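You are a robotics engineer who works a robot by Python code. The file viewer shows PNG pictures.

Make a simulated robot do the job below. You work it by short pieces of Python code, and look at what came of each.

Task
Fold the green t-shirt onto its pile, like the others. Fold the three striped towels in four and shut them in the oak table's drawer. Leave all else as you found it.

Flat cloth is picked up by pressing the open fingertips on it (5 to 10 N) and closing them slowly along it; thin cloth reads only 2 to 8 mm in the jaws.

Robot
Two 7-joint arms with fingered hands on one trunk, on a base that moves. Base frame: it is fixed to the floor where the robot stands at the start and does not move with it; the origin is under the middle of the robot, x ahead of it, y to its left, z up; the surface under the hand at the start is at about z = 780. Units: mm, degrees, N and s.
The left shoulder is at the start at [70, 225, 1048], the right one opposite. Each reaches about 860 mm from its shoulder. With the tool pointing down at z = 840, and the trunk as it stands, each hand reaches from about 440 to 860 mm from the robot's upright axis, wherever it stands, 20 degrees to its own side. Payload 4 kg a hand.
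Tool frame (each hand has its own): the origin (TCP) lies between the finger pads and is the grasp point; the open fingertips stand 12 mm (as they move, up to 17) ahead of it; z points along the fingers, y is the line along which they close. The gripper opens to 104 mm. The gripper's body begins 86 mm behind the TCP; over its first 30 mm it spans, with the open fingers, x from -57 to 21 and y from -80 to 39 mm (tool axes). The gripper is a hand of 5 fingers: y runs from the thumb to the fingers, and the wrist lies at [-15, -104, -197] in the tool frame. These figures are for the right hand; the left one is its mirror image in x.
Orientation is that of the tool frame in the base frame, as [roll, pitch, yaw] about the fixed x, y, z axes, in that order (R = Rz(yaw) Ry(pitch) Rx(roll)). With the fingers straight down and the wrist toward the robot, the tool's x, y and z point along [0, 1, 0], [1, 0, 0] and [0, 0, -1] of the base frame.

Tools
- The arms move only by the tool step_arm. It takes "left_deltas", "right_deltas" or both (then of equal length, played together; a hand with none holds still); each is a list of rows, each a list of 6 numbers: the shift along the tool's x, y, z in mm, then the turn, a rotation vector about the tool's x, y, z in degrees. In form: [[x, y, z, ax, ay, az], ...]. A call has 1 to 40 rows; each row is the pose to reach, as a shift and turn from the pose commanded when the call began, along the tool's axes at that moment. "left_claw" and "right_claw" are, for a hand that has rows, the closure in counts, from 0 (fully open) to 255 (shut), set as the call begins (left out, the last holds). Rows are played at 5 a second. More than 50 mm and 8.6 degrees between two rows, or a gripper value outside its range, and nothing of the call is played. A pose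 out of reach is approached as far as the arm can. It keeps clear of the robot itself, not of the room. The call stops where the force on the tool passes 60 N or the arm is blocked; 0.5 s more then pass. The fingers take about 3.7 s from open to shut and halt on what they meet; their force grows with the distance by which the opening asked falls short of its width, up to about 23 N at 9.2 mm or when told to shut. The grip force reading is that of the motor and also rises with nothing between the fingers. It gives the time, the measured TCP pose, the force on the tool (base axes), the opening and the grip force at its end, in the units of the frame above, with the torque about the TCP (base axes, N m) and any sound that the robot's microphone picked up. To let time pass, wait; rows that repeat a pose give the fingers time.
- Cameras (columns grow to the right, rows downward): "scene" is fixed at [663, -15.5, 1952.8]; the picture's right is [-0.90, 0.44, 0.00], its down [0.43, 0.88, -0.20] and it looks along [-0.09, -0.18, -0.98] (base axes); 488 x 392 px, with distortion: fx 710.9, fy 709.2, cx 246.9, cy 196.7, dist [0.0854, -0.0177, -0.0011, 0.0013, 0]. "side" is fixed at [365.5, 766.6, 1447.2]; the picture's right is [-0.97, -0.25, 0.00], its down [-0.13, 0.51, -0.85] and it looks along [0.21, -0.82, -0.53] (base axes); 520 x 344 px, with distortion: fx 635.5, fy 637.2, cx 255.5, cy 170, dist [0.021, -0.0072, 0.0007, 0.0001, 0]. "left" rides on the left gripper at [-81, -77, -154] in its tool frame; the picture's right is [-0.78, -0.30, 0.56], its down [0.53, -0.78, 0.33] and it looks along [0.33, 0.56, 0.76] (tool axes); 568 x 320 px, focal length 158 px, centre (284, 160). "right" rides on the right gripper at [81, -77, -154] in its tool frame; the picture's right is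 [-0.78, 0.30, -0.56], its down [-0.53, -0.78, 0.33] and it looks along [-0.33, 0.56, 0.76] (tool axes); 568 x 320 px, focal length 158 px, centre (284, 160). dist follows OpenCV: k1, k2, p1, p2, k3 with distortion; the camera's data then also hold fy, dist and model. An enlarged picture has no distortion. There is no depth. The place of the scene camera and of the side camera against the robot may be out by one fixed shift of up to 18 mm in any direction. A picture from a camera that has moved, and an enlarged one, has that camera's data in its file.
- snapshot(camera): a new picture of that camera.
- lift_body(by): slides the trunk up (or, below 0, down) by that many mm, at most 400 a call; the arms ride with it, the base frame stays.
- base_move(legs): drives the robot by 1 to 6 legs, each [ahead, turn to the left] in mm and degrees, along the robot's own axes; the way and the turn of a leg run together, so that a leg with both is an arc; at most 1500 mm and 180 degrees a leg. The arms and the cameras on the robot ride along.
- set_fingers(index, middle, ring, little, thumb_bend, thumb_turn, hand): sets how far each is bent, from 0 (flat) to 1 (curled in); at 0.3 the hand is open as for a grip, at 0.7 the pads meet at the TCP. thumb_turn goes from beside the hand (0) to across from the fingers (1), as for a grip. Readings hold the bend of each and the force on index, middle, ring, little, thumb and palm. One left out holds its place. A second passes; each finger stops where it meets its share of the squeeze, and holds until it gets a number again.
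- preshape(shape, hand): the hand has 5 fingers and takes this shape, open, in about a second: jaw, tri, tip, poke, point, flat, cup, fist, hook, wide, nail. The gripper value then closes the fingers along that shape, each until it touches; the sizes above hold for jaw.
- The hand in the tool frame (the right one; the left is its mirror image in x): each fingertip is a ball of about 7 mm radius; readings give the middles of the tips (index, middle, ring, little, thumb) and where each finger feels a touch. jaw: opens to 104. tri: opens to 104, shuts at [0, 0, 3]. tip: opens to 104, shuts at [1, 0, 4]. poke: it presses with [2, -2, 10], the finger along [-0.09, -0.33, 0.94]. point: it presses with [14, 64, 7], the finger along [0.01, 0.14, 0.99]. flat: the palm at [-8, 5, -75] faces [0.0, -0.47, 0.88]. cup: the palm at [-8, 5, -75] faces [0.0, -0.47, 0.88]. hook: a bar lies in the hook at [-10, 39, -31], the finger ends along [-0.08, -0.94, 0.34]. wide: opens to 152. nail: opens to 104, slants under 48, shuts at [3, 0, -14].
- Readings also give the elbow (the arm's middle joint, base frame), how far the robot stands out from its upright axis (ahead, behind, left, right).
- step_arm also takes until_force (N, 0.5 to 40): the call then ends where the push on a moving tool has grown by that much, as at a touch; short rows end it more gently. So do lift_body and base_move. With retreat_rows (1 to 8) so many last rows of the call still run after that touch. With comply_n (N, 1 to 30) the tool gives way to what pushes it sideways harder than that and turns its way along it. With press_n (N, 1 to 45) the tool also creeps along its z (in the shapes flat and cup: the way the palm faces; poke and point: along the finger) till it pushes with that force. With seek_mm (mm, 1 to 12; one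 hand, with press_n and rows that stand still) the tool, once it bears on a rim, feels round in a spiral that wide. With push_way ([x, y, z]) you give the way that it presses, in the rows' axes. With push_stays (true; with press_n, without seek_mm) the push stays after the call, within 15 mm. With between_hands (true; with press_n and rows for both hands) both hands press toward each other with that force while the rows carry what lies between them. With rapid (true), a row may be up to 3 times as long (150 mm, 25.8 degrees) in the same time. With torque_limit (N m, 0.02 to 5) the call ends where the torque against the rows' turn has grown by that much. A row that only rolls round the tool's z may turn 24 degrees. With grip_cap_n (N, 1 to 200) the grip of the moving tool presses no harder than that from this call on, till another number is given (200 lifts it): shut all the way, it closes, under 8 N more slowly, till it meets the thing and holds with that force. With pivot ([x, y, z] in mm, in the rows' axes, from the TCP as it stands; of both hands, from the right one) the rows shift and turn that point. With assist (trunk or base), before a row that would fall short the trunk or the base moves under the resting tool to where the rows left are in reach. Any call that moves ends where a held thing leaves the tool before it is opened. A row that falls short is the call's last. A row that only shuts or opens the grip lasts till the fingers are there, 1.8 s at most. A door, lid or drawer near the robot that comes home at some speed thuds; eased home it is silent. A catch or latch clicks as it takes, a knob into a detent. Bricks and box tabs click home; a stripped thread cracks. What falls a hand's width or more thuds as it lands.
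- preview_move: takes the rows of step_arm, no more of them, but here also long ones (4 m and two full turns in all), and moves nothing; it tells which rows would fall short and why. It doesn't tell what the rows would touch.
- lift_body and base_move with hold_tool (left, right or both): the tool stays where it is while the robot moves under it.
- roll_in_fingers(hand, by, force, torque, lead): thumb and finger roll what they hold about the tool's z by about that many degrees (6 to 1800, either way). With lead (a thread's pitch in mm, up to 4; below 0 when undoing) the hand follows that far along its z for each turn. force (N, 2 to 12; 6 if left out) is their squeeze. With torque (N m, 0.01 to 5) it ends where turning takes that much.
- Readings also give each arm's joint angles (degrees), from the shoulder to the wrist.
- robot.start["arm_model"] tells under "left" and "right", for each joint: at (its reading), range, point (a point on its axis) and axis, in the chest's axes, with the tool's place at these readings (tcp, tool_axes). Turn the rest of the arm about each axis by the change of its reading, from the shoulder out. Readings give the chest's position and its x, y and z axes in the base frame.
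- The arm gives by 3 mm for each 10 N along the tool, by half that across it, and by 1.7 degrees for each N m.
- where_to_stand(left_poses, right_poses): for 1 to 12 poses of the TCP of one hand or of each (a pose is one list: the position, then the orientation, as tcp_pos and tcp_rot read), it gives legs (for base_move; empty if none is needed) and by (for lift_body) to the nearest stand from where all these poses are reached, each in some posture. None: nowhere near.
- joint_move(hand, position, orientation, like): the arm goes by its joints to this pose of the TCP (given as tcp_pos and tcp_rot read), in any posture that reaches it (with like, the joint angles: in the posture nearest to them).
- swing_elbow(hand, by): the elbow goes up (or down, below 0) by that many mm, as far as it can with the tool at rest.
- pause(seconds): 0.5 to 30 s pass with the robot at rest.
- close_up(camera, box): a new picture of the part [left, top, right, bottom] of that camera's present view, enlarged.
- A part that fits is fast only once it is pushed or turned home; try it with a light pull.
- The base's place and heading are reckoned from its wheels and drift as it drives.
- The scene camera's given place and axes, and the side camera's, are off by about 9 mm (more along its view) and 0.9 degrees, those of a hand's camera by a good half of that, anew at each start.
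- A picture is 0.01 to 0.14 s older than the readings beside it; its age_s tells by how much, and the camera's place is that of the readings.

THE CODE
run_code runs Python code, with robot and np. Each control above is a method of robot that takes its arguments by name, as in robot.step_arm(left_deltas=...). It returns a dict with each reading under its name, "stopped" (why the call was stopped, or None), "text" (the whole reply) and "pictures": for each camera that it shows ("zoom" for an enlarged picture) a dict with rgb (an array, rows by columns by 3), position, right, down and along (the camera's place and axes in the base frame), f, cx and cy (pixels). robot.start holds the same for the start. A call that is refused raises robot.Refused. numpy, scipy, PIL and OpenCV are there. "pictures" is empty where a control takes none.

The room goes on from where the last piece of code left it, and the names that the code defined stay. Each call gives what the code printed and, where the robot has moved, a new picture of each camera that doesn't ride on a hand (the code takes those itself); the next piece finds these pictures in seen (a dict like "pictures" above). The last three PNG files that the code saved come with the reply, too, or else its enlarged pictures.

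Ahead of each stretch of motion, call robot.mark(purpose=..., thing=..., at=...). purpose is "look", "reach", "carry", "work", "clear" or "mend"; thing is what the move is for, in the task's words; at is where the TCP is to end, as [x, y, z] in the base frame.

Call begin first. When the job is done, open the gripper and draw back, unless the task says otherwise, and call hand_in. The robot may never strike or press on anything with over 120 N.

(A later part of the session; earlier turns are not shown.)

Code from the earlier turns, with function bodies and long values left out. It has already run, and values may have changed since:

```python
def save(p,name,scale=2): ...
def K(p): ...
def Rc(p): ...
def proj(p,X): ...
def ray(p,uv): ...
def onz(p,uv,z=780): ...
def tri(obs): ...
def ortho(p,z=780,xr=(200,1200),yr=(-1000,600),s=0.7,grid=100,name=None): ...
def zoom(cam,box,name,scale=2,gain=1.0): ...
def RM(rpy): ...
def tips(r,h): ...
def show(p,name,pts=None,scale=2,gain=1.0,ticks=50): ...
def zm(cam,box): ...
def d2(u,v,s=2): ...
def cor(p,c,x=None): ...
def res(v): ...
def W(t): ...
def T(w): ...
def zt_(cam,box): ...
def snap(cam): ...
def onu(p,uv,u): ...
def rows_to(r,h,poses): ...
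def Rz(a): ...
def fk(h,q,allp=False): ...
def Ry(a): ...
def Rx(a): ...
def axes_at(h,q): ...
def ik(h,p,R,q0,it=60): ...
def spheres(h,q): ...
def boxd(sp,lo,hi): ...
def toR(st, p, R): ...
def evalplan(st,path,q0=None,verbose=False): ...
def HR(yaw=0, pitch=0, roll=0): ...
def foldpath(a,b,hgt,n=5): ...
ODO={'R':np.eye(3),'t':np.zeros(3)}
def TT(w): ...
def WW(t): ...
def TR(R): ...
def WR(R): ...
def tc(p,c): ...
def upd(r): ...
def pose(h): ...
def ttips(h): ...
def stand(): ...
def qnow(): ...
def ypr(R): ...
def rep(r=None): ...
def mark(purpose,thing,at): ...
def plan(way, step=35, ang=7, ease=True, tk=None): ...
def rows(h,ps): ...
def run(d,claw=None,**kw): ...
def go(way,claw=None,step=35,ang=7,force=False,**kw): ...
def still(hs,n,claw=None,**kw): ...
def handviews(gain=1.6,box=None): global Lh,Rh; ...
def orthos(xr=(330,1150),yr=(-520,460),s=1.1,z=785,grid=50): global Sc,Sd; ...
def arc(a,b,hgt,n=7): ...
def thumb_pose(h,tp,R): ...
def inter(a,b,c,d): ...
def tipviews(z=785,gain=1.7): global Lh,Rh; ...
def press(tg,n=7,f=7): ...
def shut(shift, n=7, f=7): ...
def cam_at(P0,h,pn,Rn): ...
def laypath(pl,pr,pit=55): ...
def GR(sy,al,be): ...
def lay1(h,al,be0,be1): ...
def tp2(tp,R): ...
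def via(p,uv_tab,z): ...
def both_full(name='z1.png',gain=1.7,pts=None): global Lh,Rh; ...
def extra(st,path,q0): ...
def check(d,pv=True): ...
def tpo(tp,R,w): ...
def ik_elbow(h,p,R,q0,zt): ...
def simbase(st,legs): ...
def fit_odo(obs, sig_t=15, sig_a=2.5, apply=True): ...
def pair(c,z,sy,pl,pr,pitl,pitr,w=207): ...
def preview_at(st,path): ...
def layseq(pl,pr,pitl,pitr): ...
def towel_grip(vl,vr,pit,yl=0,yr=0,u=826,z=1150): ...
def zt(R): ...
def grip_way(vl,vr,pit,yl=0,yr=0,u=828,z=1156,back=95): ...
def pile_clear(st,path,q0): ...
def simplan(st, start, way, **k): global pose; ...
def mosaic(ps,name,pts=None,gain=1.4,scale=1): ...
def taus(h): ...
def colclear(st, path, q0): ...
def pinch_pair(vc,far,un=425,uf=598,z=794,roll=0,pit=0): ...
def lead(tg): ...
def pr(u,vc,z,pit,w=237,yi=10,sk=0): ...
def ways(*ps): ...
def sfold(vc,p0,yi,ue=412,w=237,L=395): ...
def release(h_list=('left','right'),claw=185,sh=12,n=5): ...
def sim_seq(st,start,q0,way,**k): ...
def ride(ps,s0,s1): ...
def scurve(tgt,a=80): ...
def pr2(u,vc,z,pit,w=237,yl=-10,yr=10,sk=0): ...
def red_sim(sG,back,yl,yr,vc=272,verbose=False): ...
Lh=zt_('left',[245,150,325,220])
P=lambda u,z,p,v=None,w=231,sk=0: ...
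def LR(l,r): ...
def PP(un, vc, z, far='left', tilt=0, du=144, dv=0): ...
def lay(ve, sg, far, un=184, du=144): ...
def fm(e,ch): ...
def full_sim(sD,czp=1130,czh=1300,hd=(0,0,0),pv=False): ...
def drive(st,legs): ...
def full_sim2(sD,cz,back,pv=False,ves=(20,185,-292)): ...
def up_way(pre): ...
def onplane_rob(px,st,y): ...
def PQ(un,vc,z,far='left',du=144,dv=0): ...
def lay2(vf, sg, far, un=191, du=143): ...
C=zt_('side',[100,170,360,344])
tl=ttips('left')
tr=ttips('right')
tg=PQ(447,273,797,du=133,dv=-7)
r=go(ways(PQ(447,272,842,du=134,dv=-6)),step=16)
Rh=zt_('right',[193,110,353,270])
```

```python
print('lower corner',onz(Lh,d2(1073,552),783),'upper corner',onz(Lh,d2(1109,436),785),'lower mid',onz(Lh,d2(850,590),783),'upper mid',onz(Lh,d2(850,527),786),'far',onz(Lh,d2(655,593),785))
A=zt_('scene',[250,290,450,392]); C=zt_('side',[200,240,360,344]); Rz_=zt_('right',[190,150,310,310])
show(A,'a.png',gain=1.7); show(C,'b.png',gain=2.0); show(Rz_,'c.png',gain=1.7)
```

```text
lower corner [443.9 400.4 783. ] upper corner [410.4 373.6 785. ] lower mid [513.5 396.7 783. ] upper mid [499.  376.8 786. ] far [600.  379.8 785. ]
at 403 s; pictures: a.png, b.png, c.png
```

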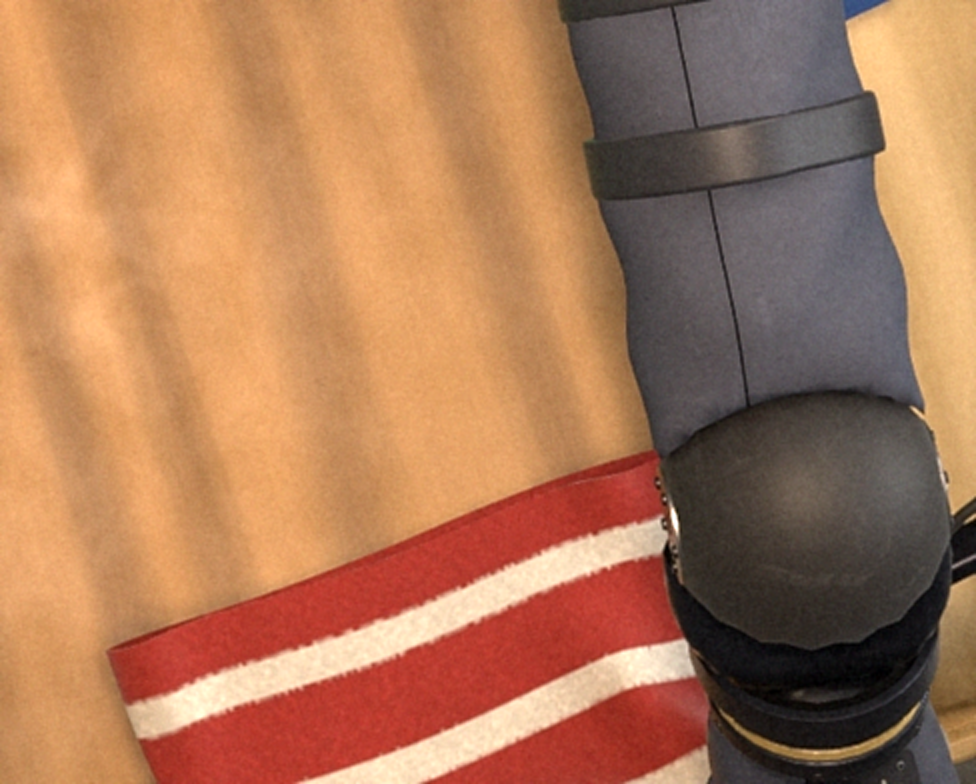

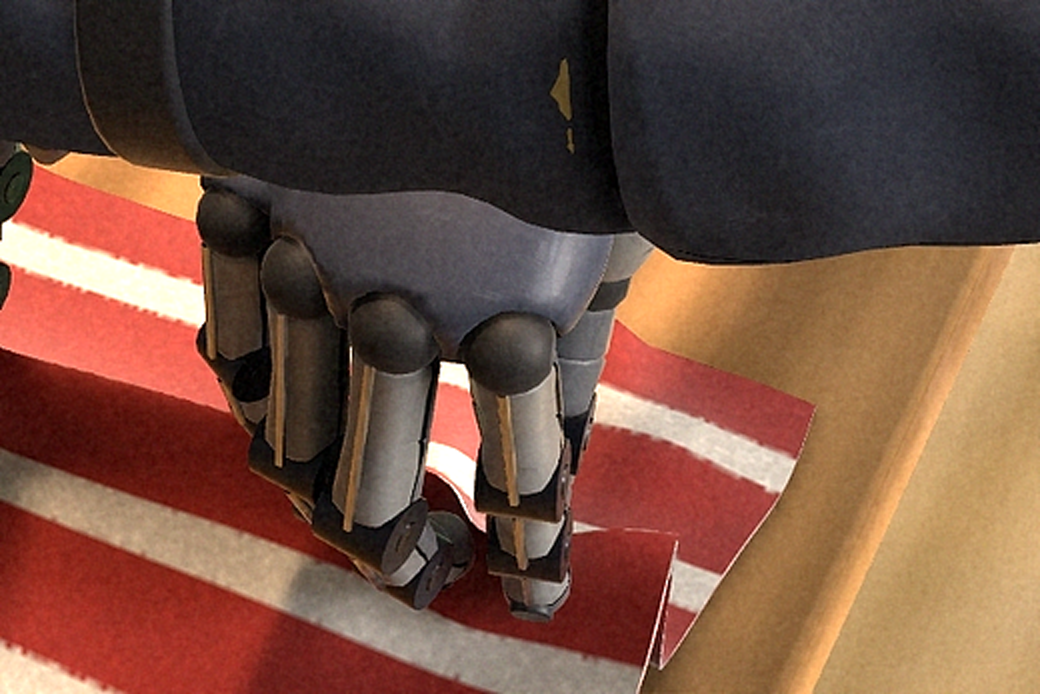

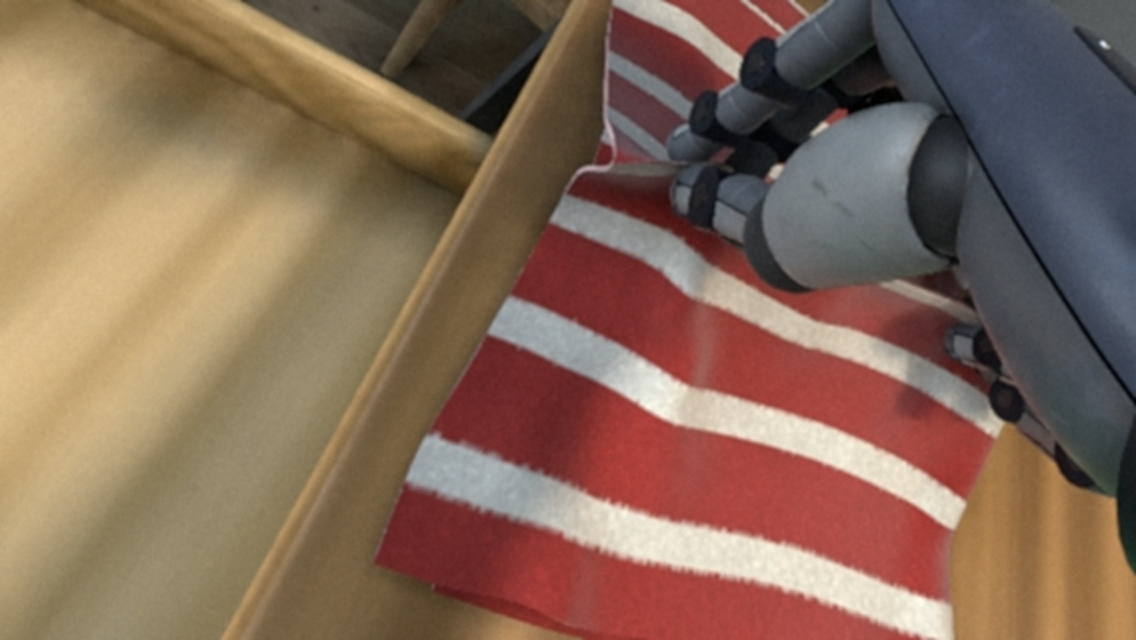

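```python
Q=dict(Rh); Q['position']=Rh['position']+(np.array([447.5,273.6,793.7])-pose('right')[0])
print('at pinch: lower',onz(Q,d2(693,35),783),'upper',onz(Q,d2(614,22),785))
print('now     : lower',onz(Rh,d2(626,98),783),'upper',onz(Rh,d2(545,95),785))
print('right side now: upper',onz(Rz_,d2(377,562),785),'lower',onz(Rz_,d2(433,590),783))
Lz=zt_('left',[290,130,568,320]); show(Lz,'a.png',gain=1.9)
```

```text
at pinch: lower [444.8 420.2 783. ] upper [409.1 390.7 785. ]
now     : lower [442.8 406.2 783. ] upper [406.6 375.  785. ]
right side now: upper [421.4 157.3 785. ] lower [438.4 154.8 783. ]
at 403 s; pictures: a.png
```

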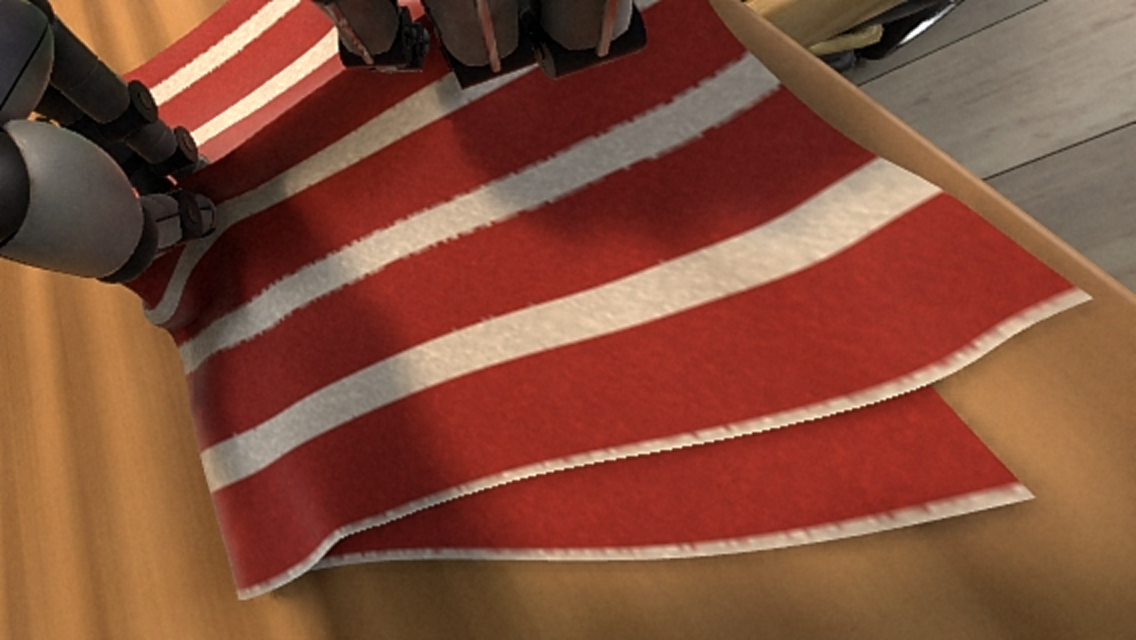

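```python
mark('mend','red striped towel',[447,273,794])
tg=PQ(447,273,798,du=133.5,dv=-7.5)
r=go(ways(tg),step=12)
r=run({'right':[tg['right']]*3},press_n=5); rep(r)
r=upd(robot.step_arm(right_deltas=[[0,3*min(1,(i+1)/8),0,0,0,0] for i in range(10)],right_claw=128,press_n=5)); rep(r)
both_full('z1.png',gain=1.4)
Rz_=zt_('right',[193,110,353,310]); show(Rz_,'z2.png',gain=1.7)
```

```text
rows 4 err,jm,aa,body,towel,wall,table [  0.   11.6  40.4 120.3 322.5 449.5  49.4] chimney [172. 177. 184. 189.] Lelbow end [ 301.5  315.7 1074.9]
['every row is in reach']
t 404.1 stopped None stand [  14.8  -71.4   12.3 1202.7]
left [580.4 263.5 800.7] [-89.7   1.2   0.1] F [-5.1, -1.9, 6.1] w 0.0 g 23.3 ff [0.0, 0.1, 0.0, 0.0, 0.1, 0.0] elb [ 300.8  316.5 1075. ]
right [446.3 273.8 803.4] [90.2  1.8 -0.3] F [0.0, -0.4, 9.7] w 0.0 g 23.4 ff [0.0, 0.0, 0.0, 0.0, 0.0, 0.1] elb [ 392.8 -132.5 1057. ]
t 405.0 stopped None stand [  14.9  -70.9   12.3 1202.4]
left [580.6 263.9 800.6] [-89.7   1.2   0.1] F [-4.4, -1.9, 5.9] w 0.0 g 23.1 ff [0.1, 0.0, 0.1, 0.1, 0.1, 0.0] elb [ 300.8  316.5 1074. ]
right [447.  274.2 803.2] [89.8  1.  -0.1] F [-1.7, -0.6, 7.2] w 0.0 g 22.9 ff [0.1, 0.0, 0.0, 0.0, 0.0, 0.0] elb [ 392.3 -129.5 1059. ]
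t 408.0 stopped None stand [  15.6  -70.5   12.3 1202.5]
left [581.1 265.1 799.2] [-89.7   1.1   0. ] F [-0.6, -0.7, 1.2] w 0.0 g 22.9 ff [0.0, 0.0, 0.0, 0.0, 0.0, 0.0] elb [ 301.9  315.6 1075. ]
right [447.4 275.4 794. ] [89.6  0.6  0.4] F [-2.5, -2.4, 6.3] w 52.2 g 0.0 ff [0.0, 0.0, 0.1, 0.0, 0.0, 0.1] elb [ 387.3 -124.3 1055. ]
at 408 s; pictures: scene, side, z1.png, z2.png
```

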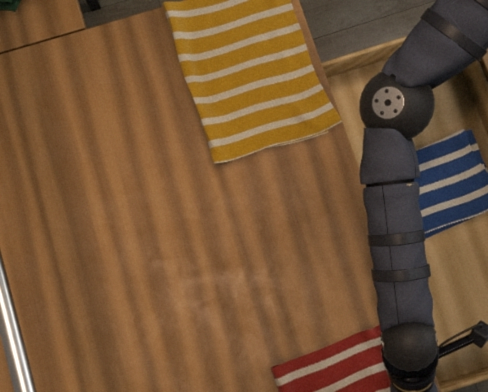

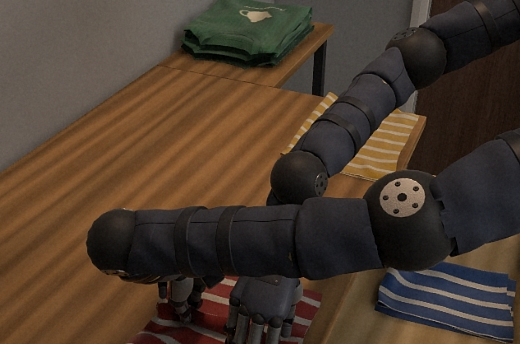

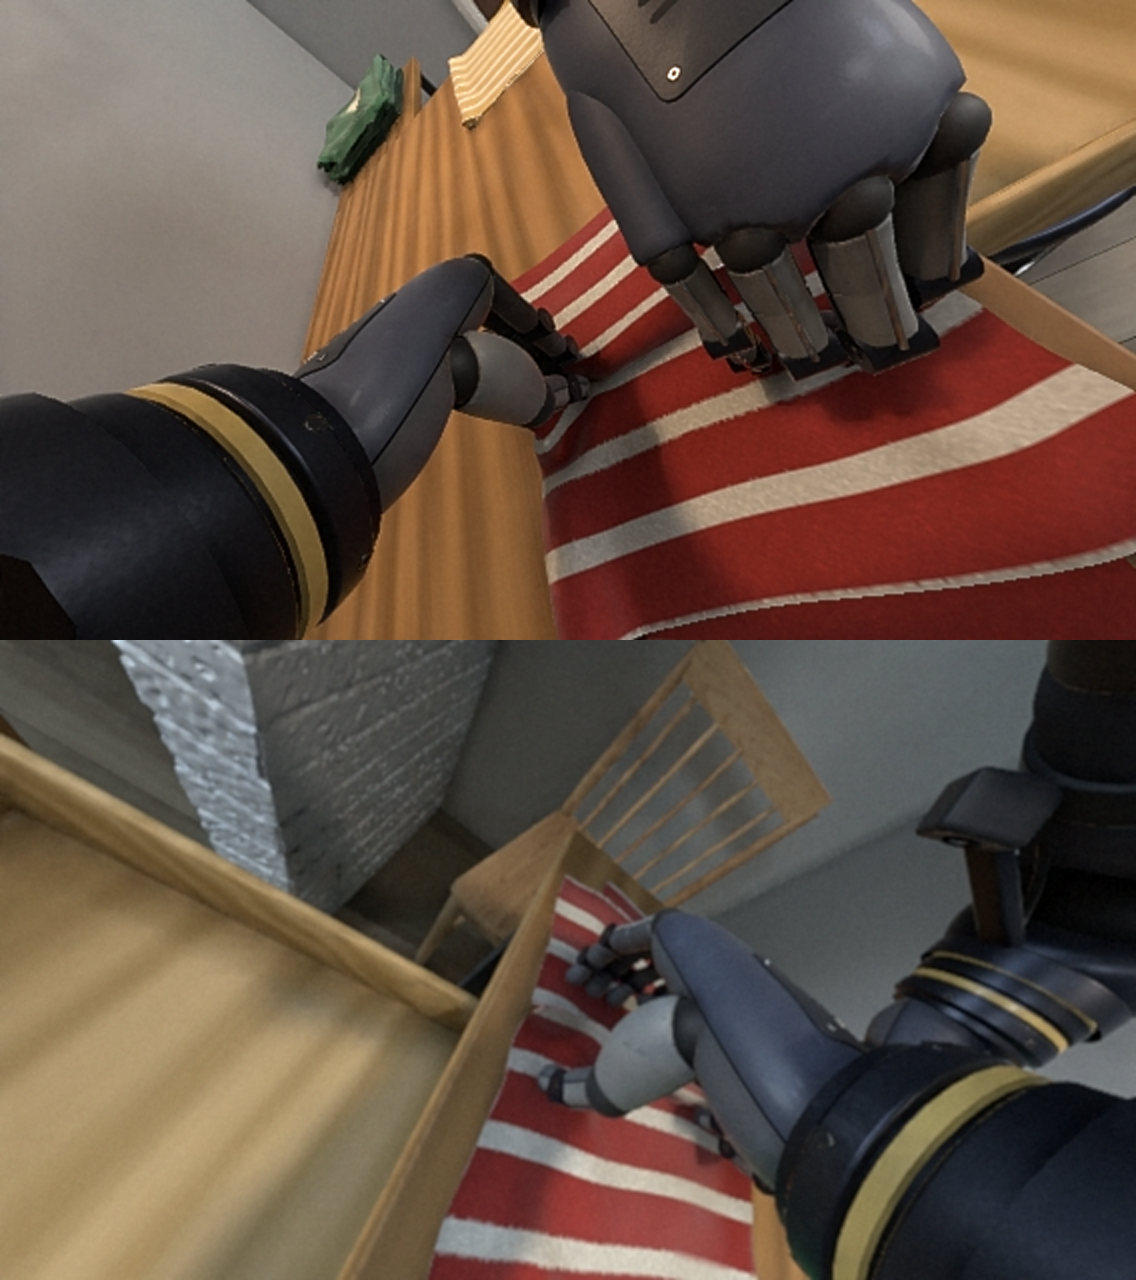

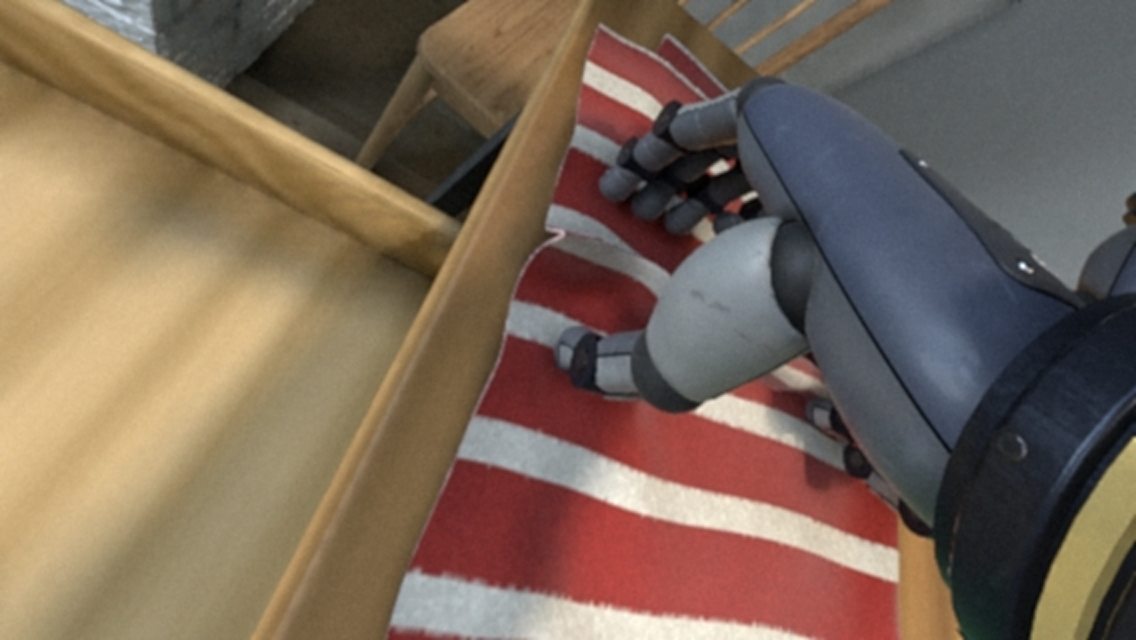

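```python
print('left: upper',onz(Rz_,d2(600,24),785),'lower',onz(Rz_,d2(668,35),783))
for px in((585,72),(573,137),(549,215),(507,318),(466,438),(400,603)): print('stripe',onz(Rz_,d2(*px),787))
print('L upper',[np.round(onz(Lh,d2(*p),786)) for p in((650,632),(850,596),(1130,549))],'lower near edge',onz(Lh,d2(1133,560),783))
A=zt_('scene',[250,290,450,392]); C=zt_('side',[200,240,360,344])
show(A,'a.png',gain=1.7); show(C,'b.png',gain=2.0)
print(ttips('right'))
```

```text
left: upper [408.8 385.7 785. ] lower [446.7 415.4 783. ]
stripe [411.4 352.  787. ]
stripe [418.3 318.2 787. ]
stripe [421.8 281.5 787. ]
stripe [422.1 240.9 787. ]
stripe [424.7 205.  787. ]
stripe [424.9 166.9 787. ]
L upper [array([589., 384., 786.]), array([512., 387., 786.]), array([445., 390., 786.])] lower near edge [445.6 392.5 783. ]
[[441.4 309.  790.3]
 [459.1 308.1 790.5]
 [475.9 309.6 793.8]
 [490.9 310.7 806.1]
 [447.7 240.2 790.6]]
at 408 s; pictures: a.png, b.png
```

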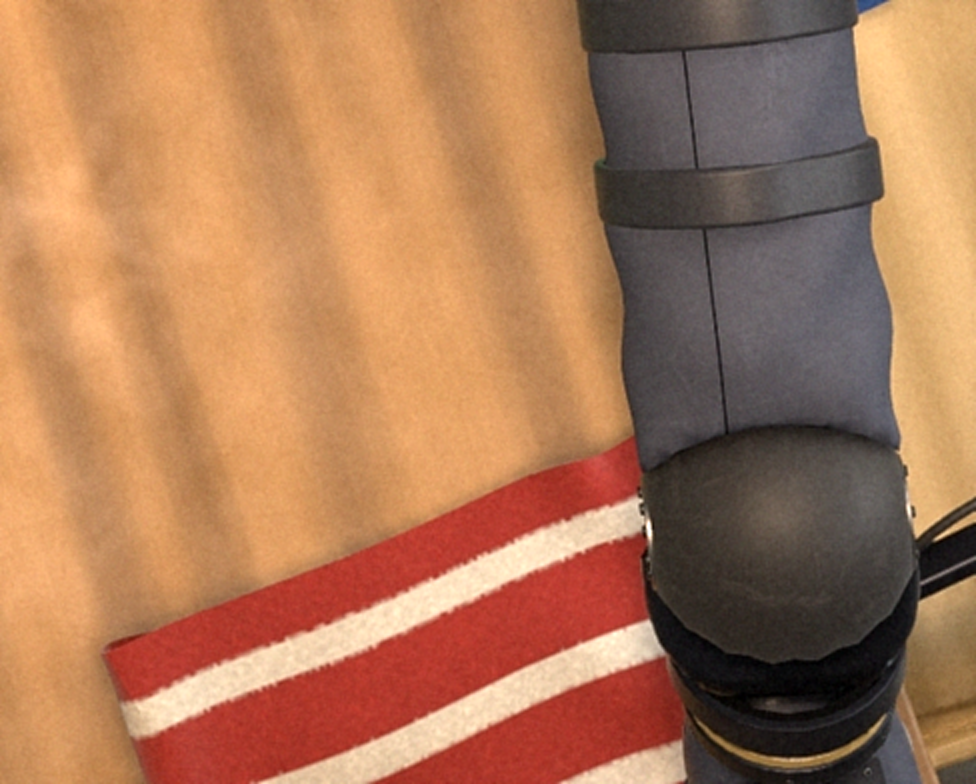

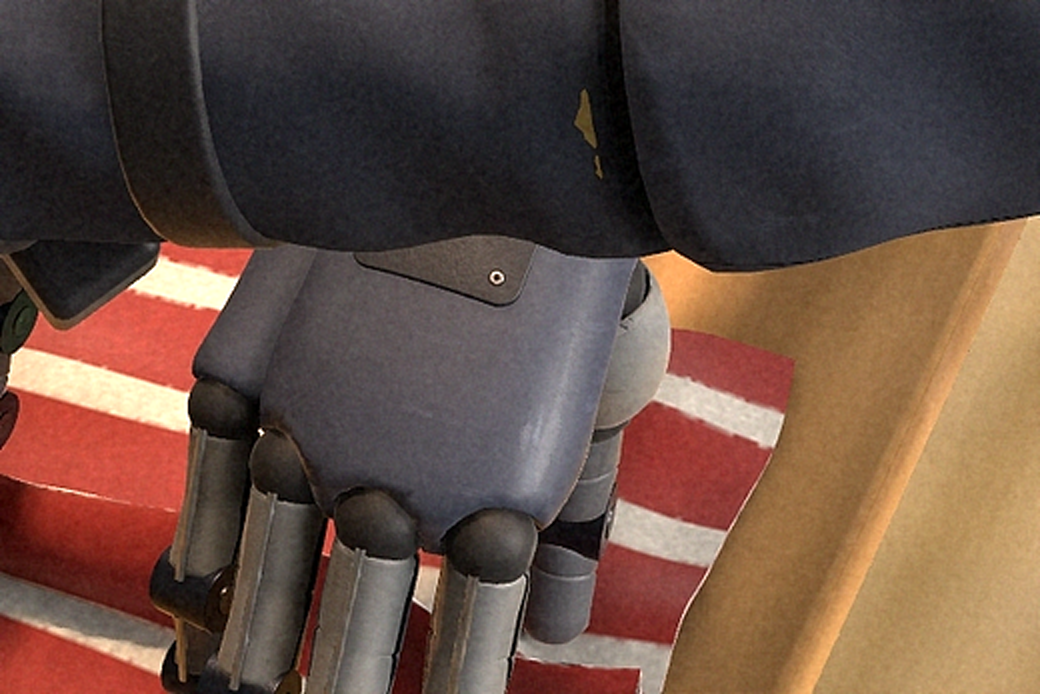

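```python
mark('mend','red striped towel',[447,288,794])
r=upd(robot.step_arm(right_deltas=[[0,13.5*min(1,(i+1)/5),0,0,0,0] for i in range(6)],right_claw=62,press_n=6)); rep(r)
both_full('z1.png',gain=1.4)
Rz_=zt_('right',[193,110,353,310]); show(Rz_,'z2.png',gain=1.7)
```

```text
t 409.7 stopped None stand [  15.3  -70.4   12.3 1202.4]
left [580.8 264.9 799.3] [-89.7   1.1   0. ] F [-0.9, -0.4, 1.1] w 0.0 g 22.7 ff [0.0, 0.0, 0.0, 0.0, 0.0, 0.1] elb [ 301.9  315.6 1075. ]
right [447.6 289.1 793.4] [89.7  0.6  0.3] F [-2.7, -3.9, 6.4] w 72.8 g 1.3 ff [0.0, 0.0, 0.0, 0.0, 0.0, 0.0] elb [ 377.4 -107.7 1057. ]
at 410 s; pictures: scene, side, z1.png, z2.png
```

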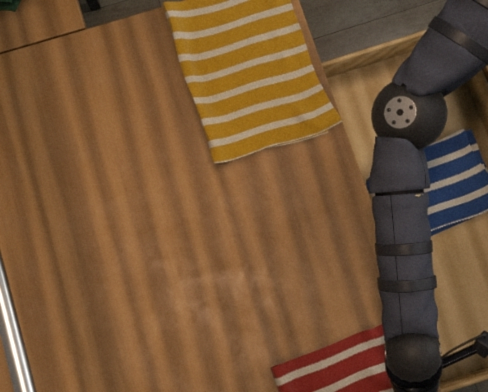

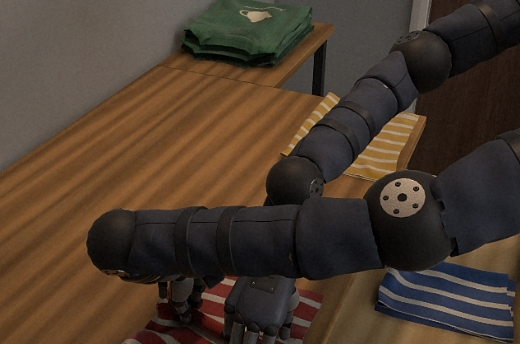

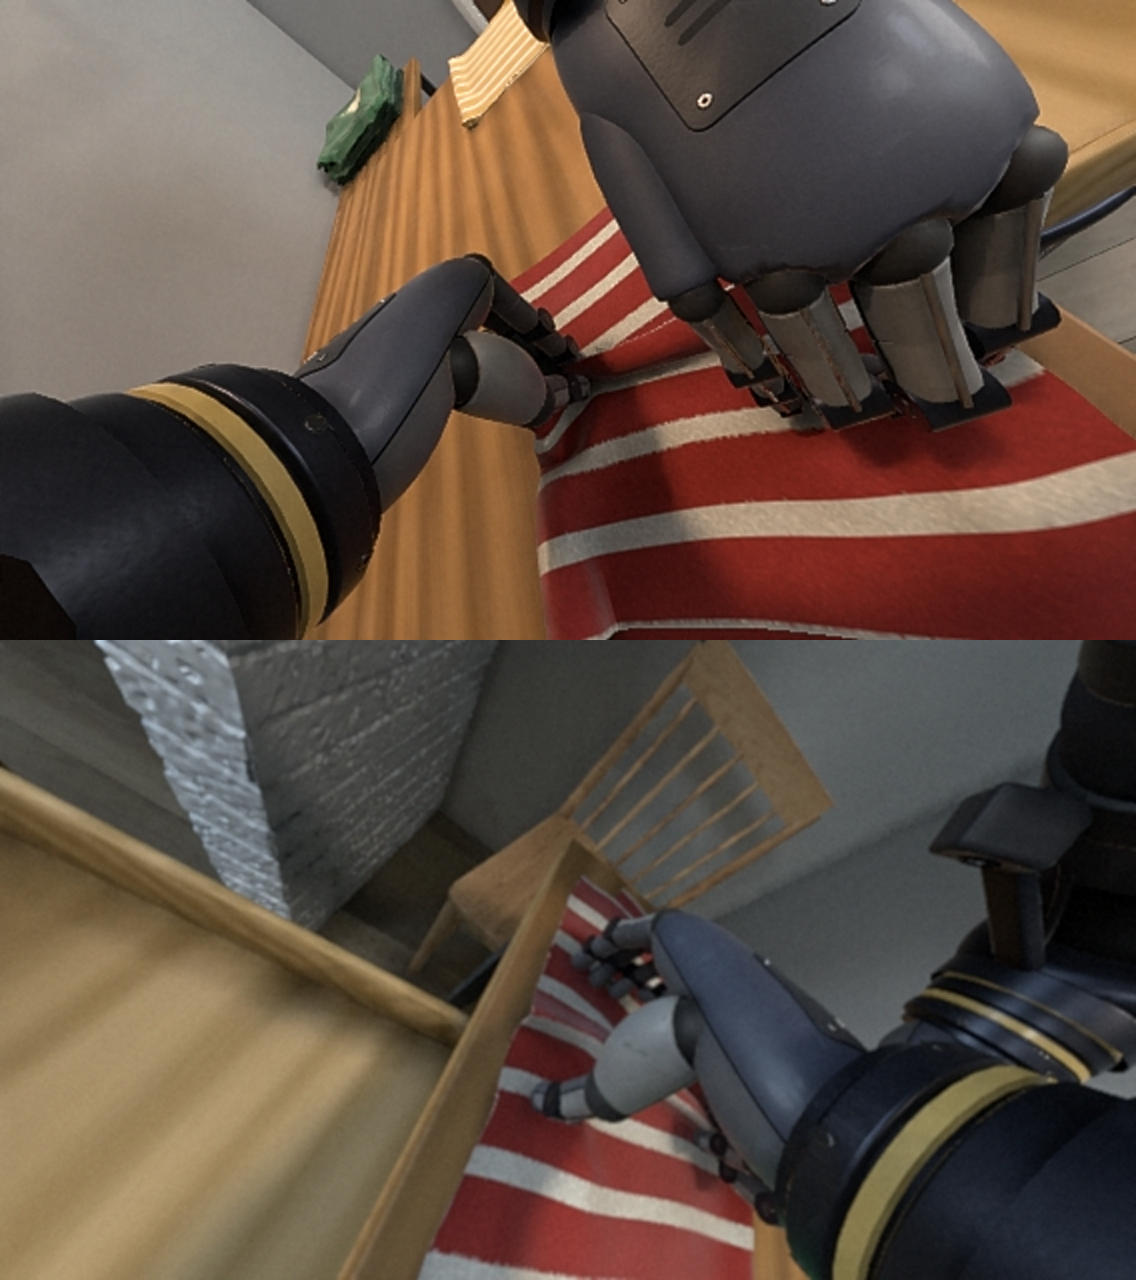

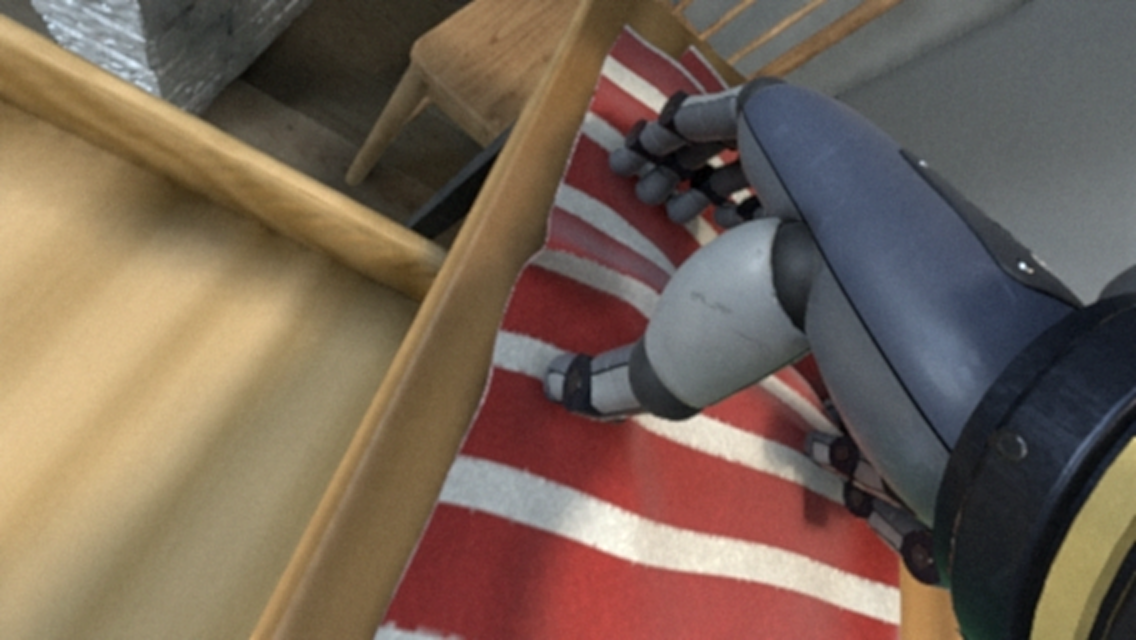

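```python
print('left: upper',onz(Rz_,d2(626,25),785),'lower',onz(Rz_,d2(691,45),783))
for px in((604,63),(585,122),(558,195),(535,258),(496,348),(450,480),(380,632)): print('stripe',onz(Rz_,d2(*px),787))
print('L upper',[np.round(onz(Lh,d2(*p),788)) for p in((612,628),(720,625),(850,636))])
Lz=zt_('left',[290,220,568,320]); show(Lz,'a.png',gain=1.9)
Rq=zt_('right',[260,100,360,170]); show(Rq,'b.png',gain=1.9)
```

```text
left: upper [421.  410.1 785. ] lower [461.8 434.4 783. ]
stripe [417.6 376.9 787. ]
stripe [420.3 341.7 787. ]
stripe [421.8 304.4 787. ]
stripe [422.9 277.6 787. ]
stripe [422.4 244.8 787. ]
stripe [424.8 208.3 787. ]
stripe [422.8 175.2 787. ]
L upper [array([606., 380., 788.]), array([558., 386., 788.]), array([518., 395., 788.])]
at 410 s; pictures: a.png, b.png
```

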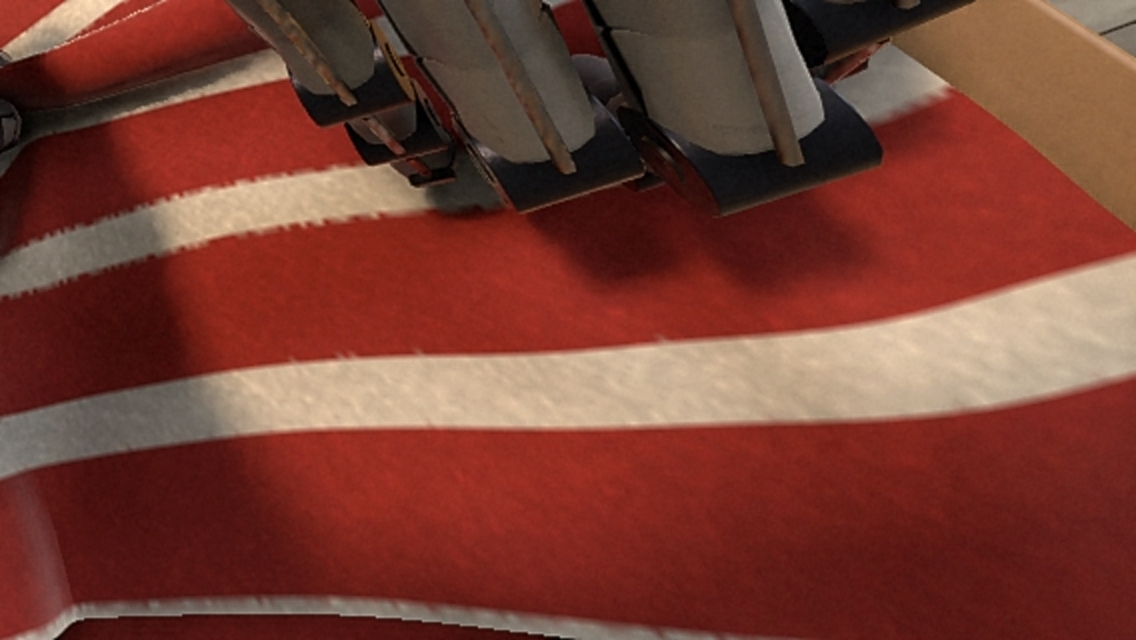

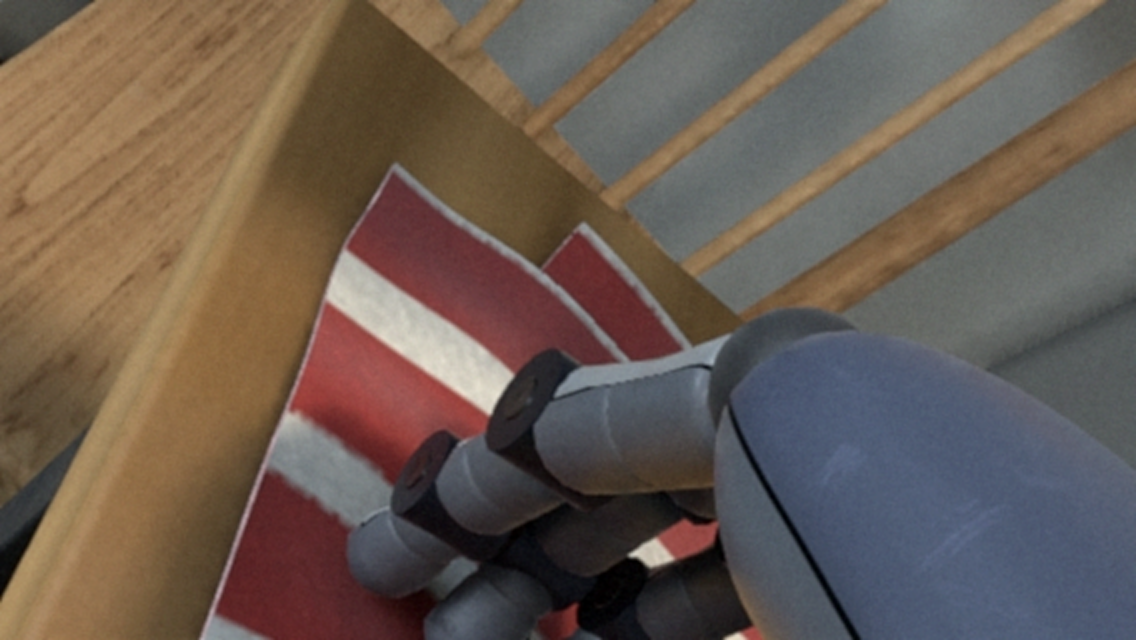

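```python
r=upd(robot.step_arm(right_deltas=[[0,13*min(1,(i+1)/5),0,0,0,0] for i in range(6)],right_claw=0,press_n=6)); rep(r)
Rz_=zt_('right',[193,110,353,310]); show(Rz_,'z2.png',gain=1.7)
Rq=zt_('right',[260,100,360,170]); show(Rq,'b.png',gain=1.9)
A=zt_('scene',[250,290,450,392]); show(A,'a.png',gain=1.7)
print(ttips('right'))
```

```text
t 411.7 stopped None stand [  15.6  -70.3   12.3 1202.5]
left [580.8 265.4 799.1] [-89.7   1.1   0. ] F [-1.9, 0.1, 1.1] w 0.0 g 23.2 ff [0.0, 0.0, 0.0, 0.1, 0.0, 0.0] elb [ 300.8  316.5 1075. ]
right [448.2 302.2 792. ] [89.5  0.9  0.3] F [0.0, -3.3, 2.8] w 97.0 g 0.0 ff [0.0, 0.0, 0.0, 0.1, 0.1, 0.0] elb [ 372.4  -90.3 1070. ]
[[442.7 359.5 789.8]
 [460.  364.3 790.3]
 [476.6 361.2 792.3]
 [490.5 355.2 809.7]
 [448.3 243.2 790. ]]
at 414 s; pictures: scene, side, z2.png, b.png, a.png
```

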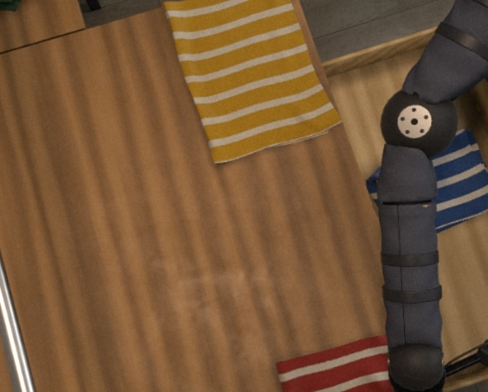

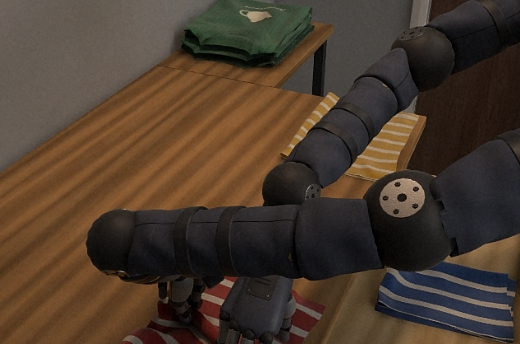

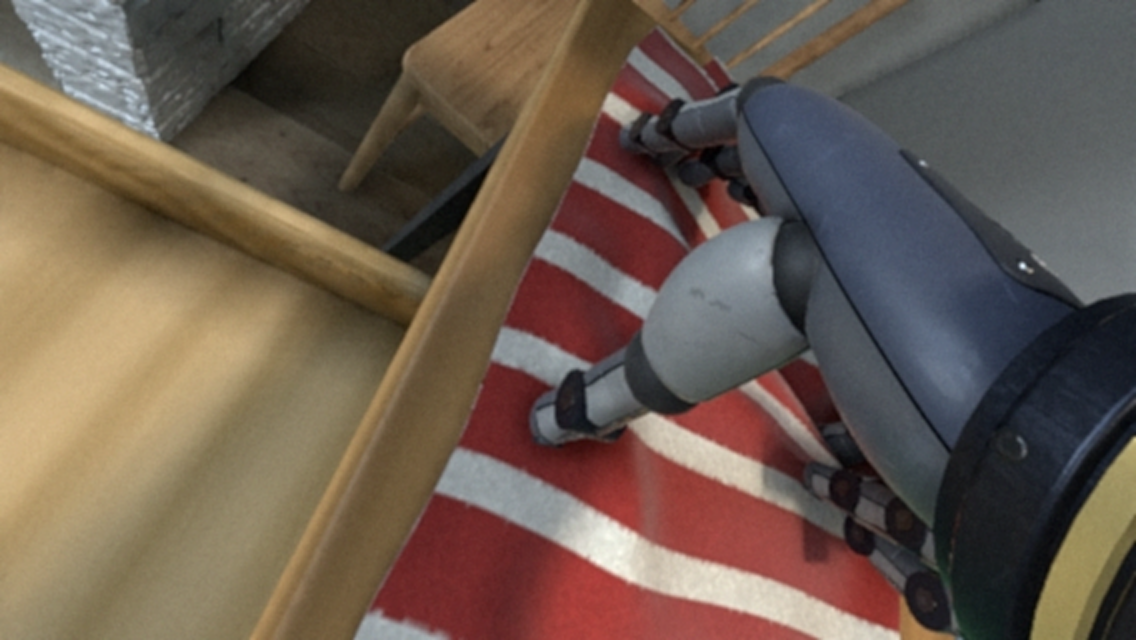

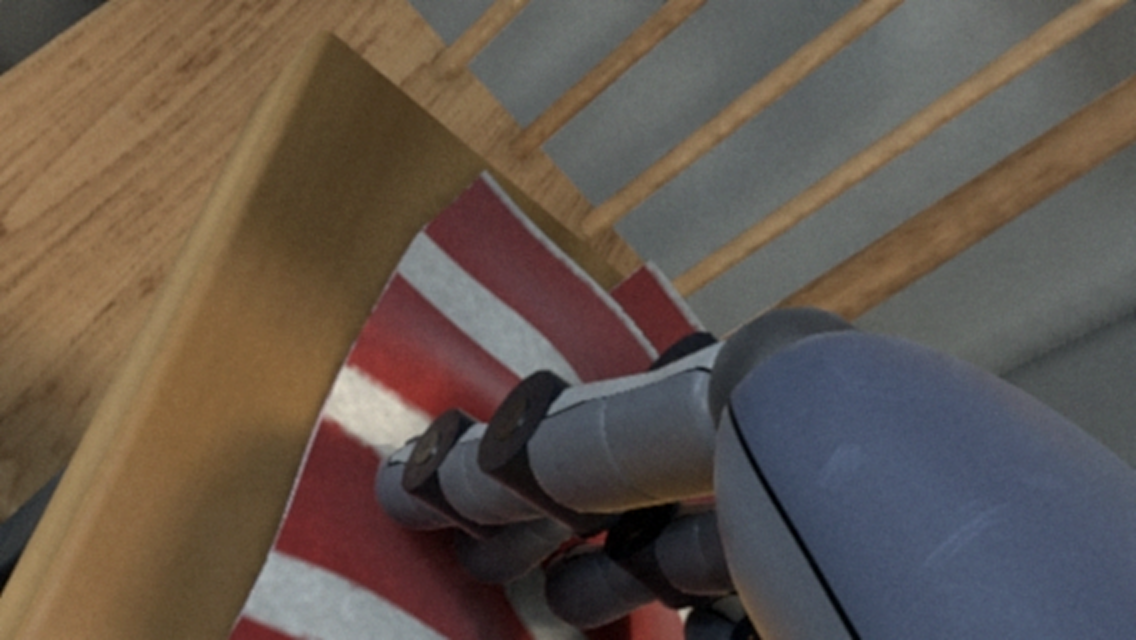

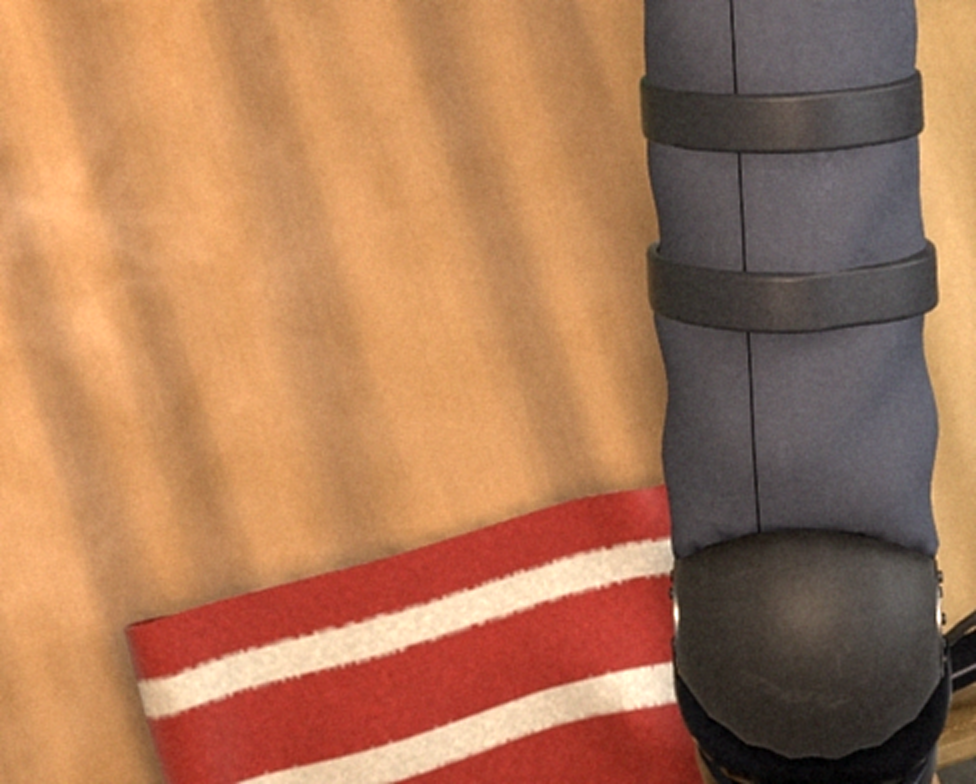

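```python
print('left: upper',onz(Rq,d2(484,172),785),'lower',onz(Rq,d2(648,262),783))
for px in((630,53),(607,102),(579,168),(541,242),(497,343),(445,472),(362,632)): print('stripe',onz(Rz_,d2(*px),786))
print('right edge',[np.round(onz(A,d2(*p),786)) for p in((128,624),(400,553),(665,487))])
both_full('z1.png',gain=1.4)
C=zt_('side',[100,230,360,344]); show(C,'b.png',gain=2.0)
```

```text
left: upper [438.7 438.4 785. ] lower [480.8 452.7 783. ]
stripe [428.9 407.  786. ]
stripe [427.2 371.8 786. ]
stripe [426.5 333.5 786. ]
stripe [423.4 297.1 786. ]
stripe [422.6 259.3 786. ]
stripe [423.  222.6 786. ]
stripe [419.  187.5 786. ]
right edge [array([629., 151., 786.]), array([539., 156., 786.]), array([451., 162., 786.])]
at 418 s; pictures: z1.png, b.png
```

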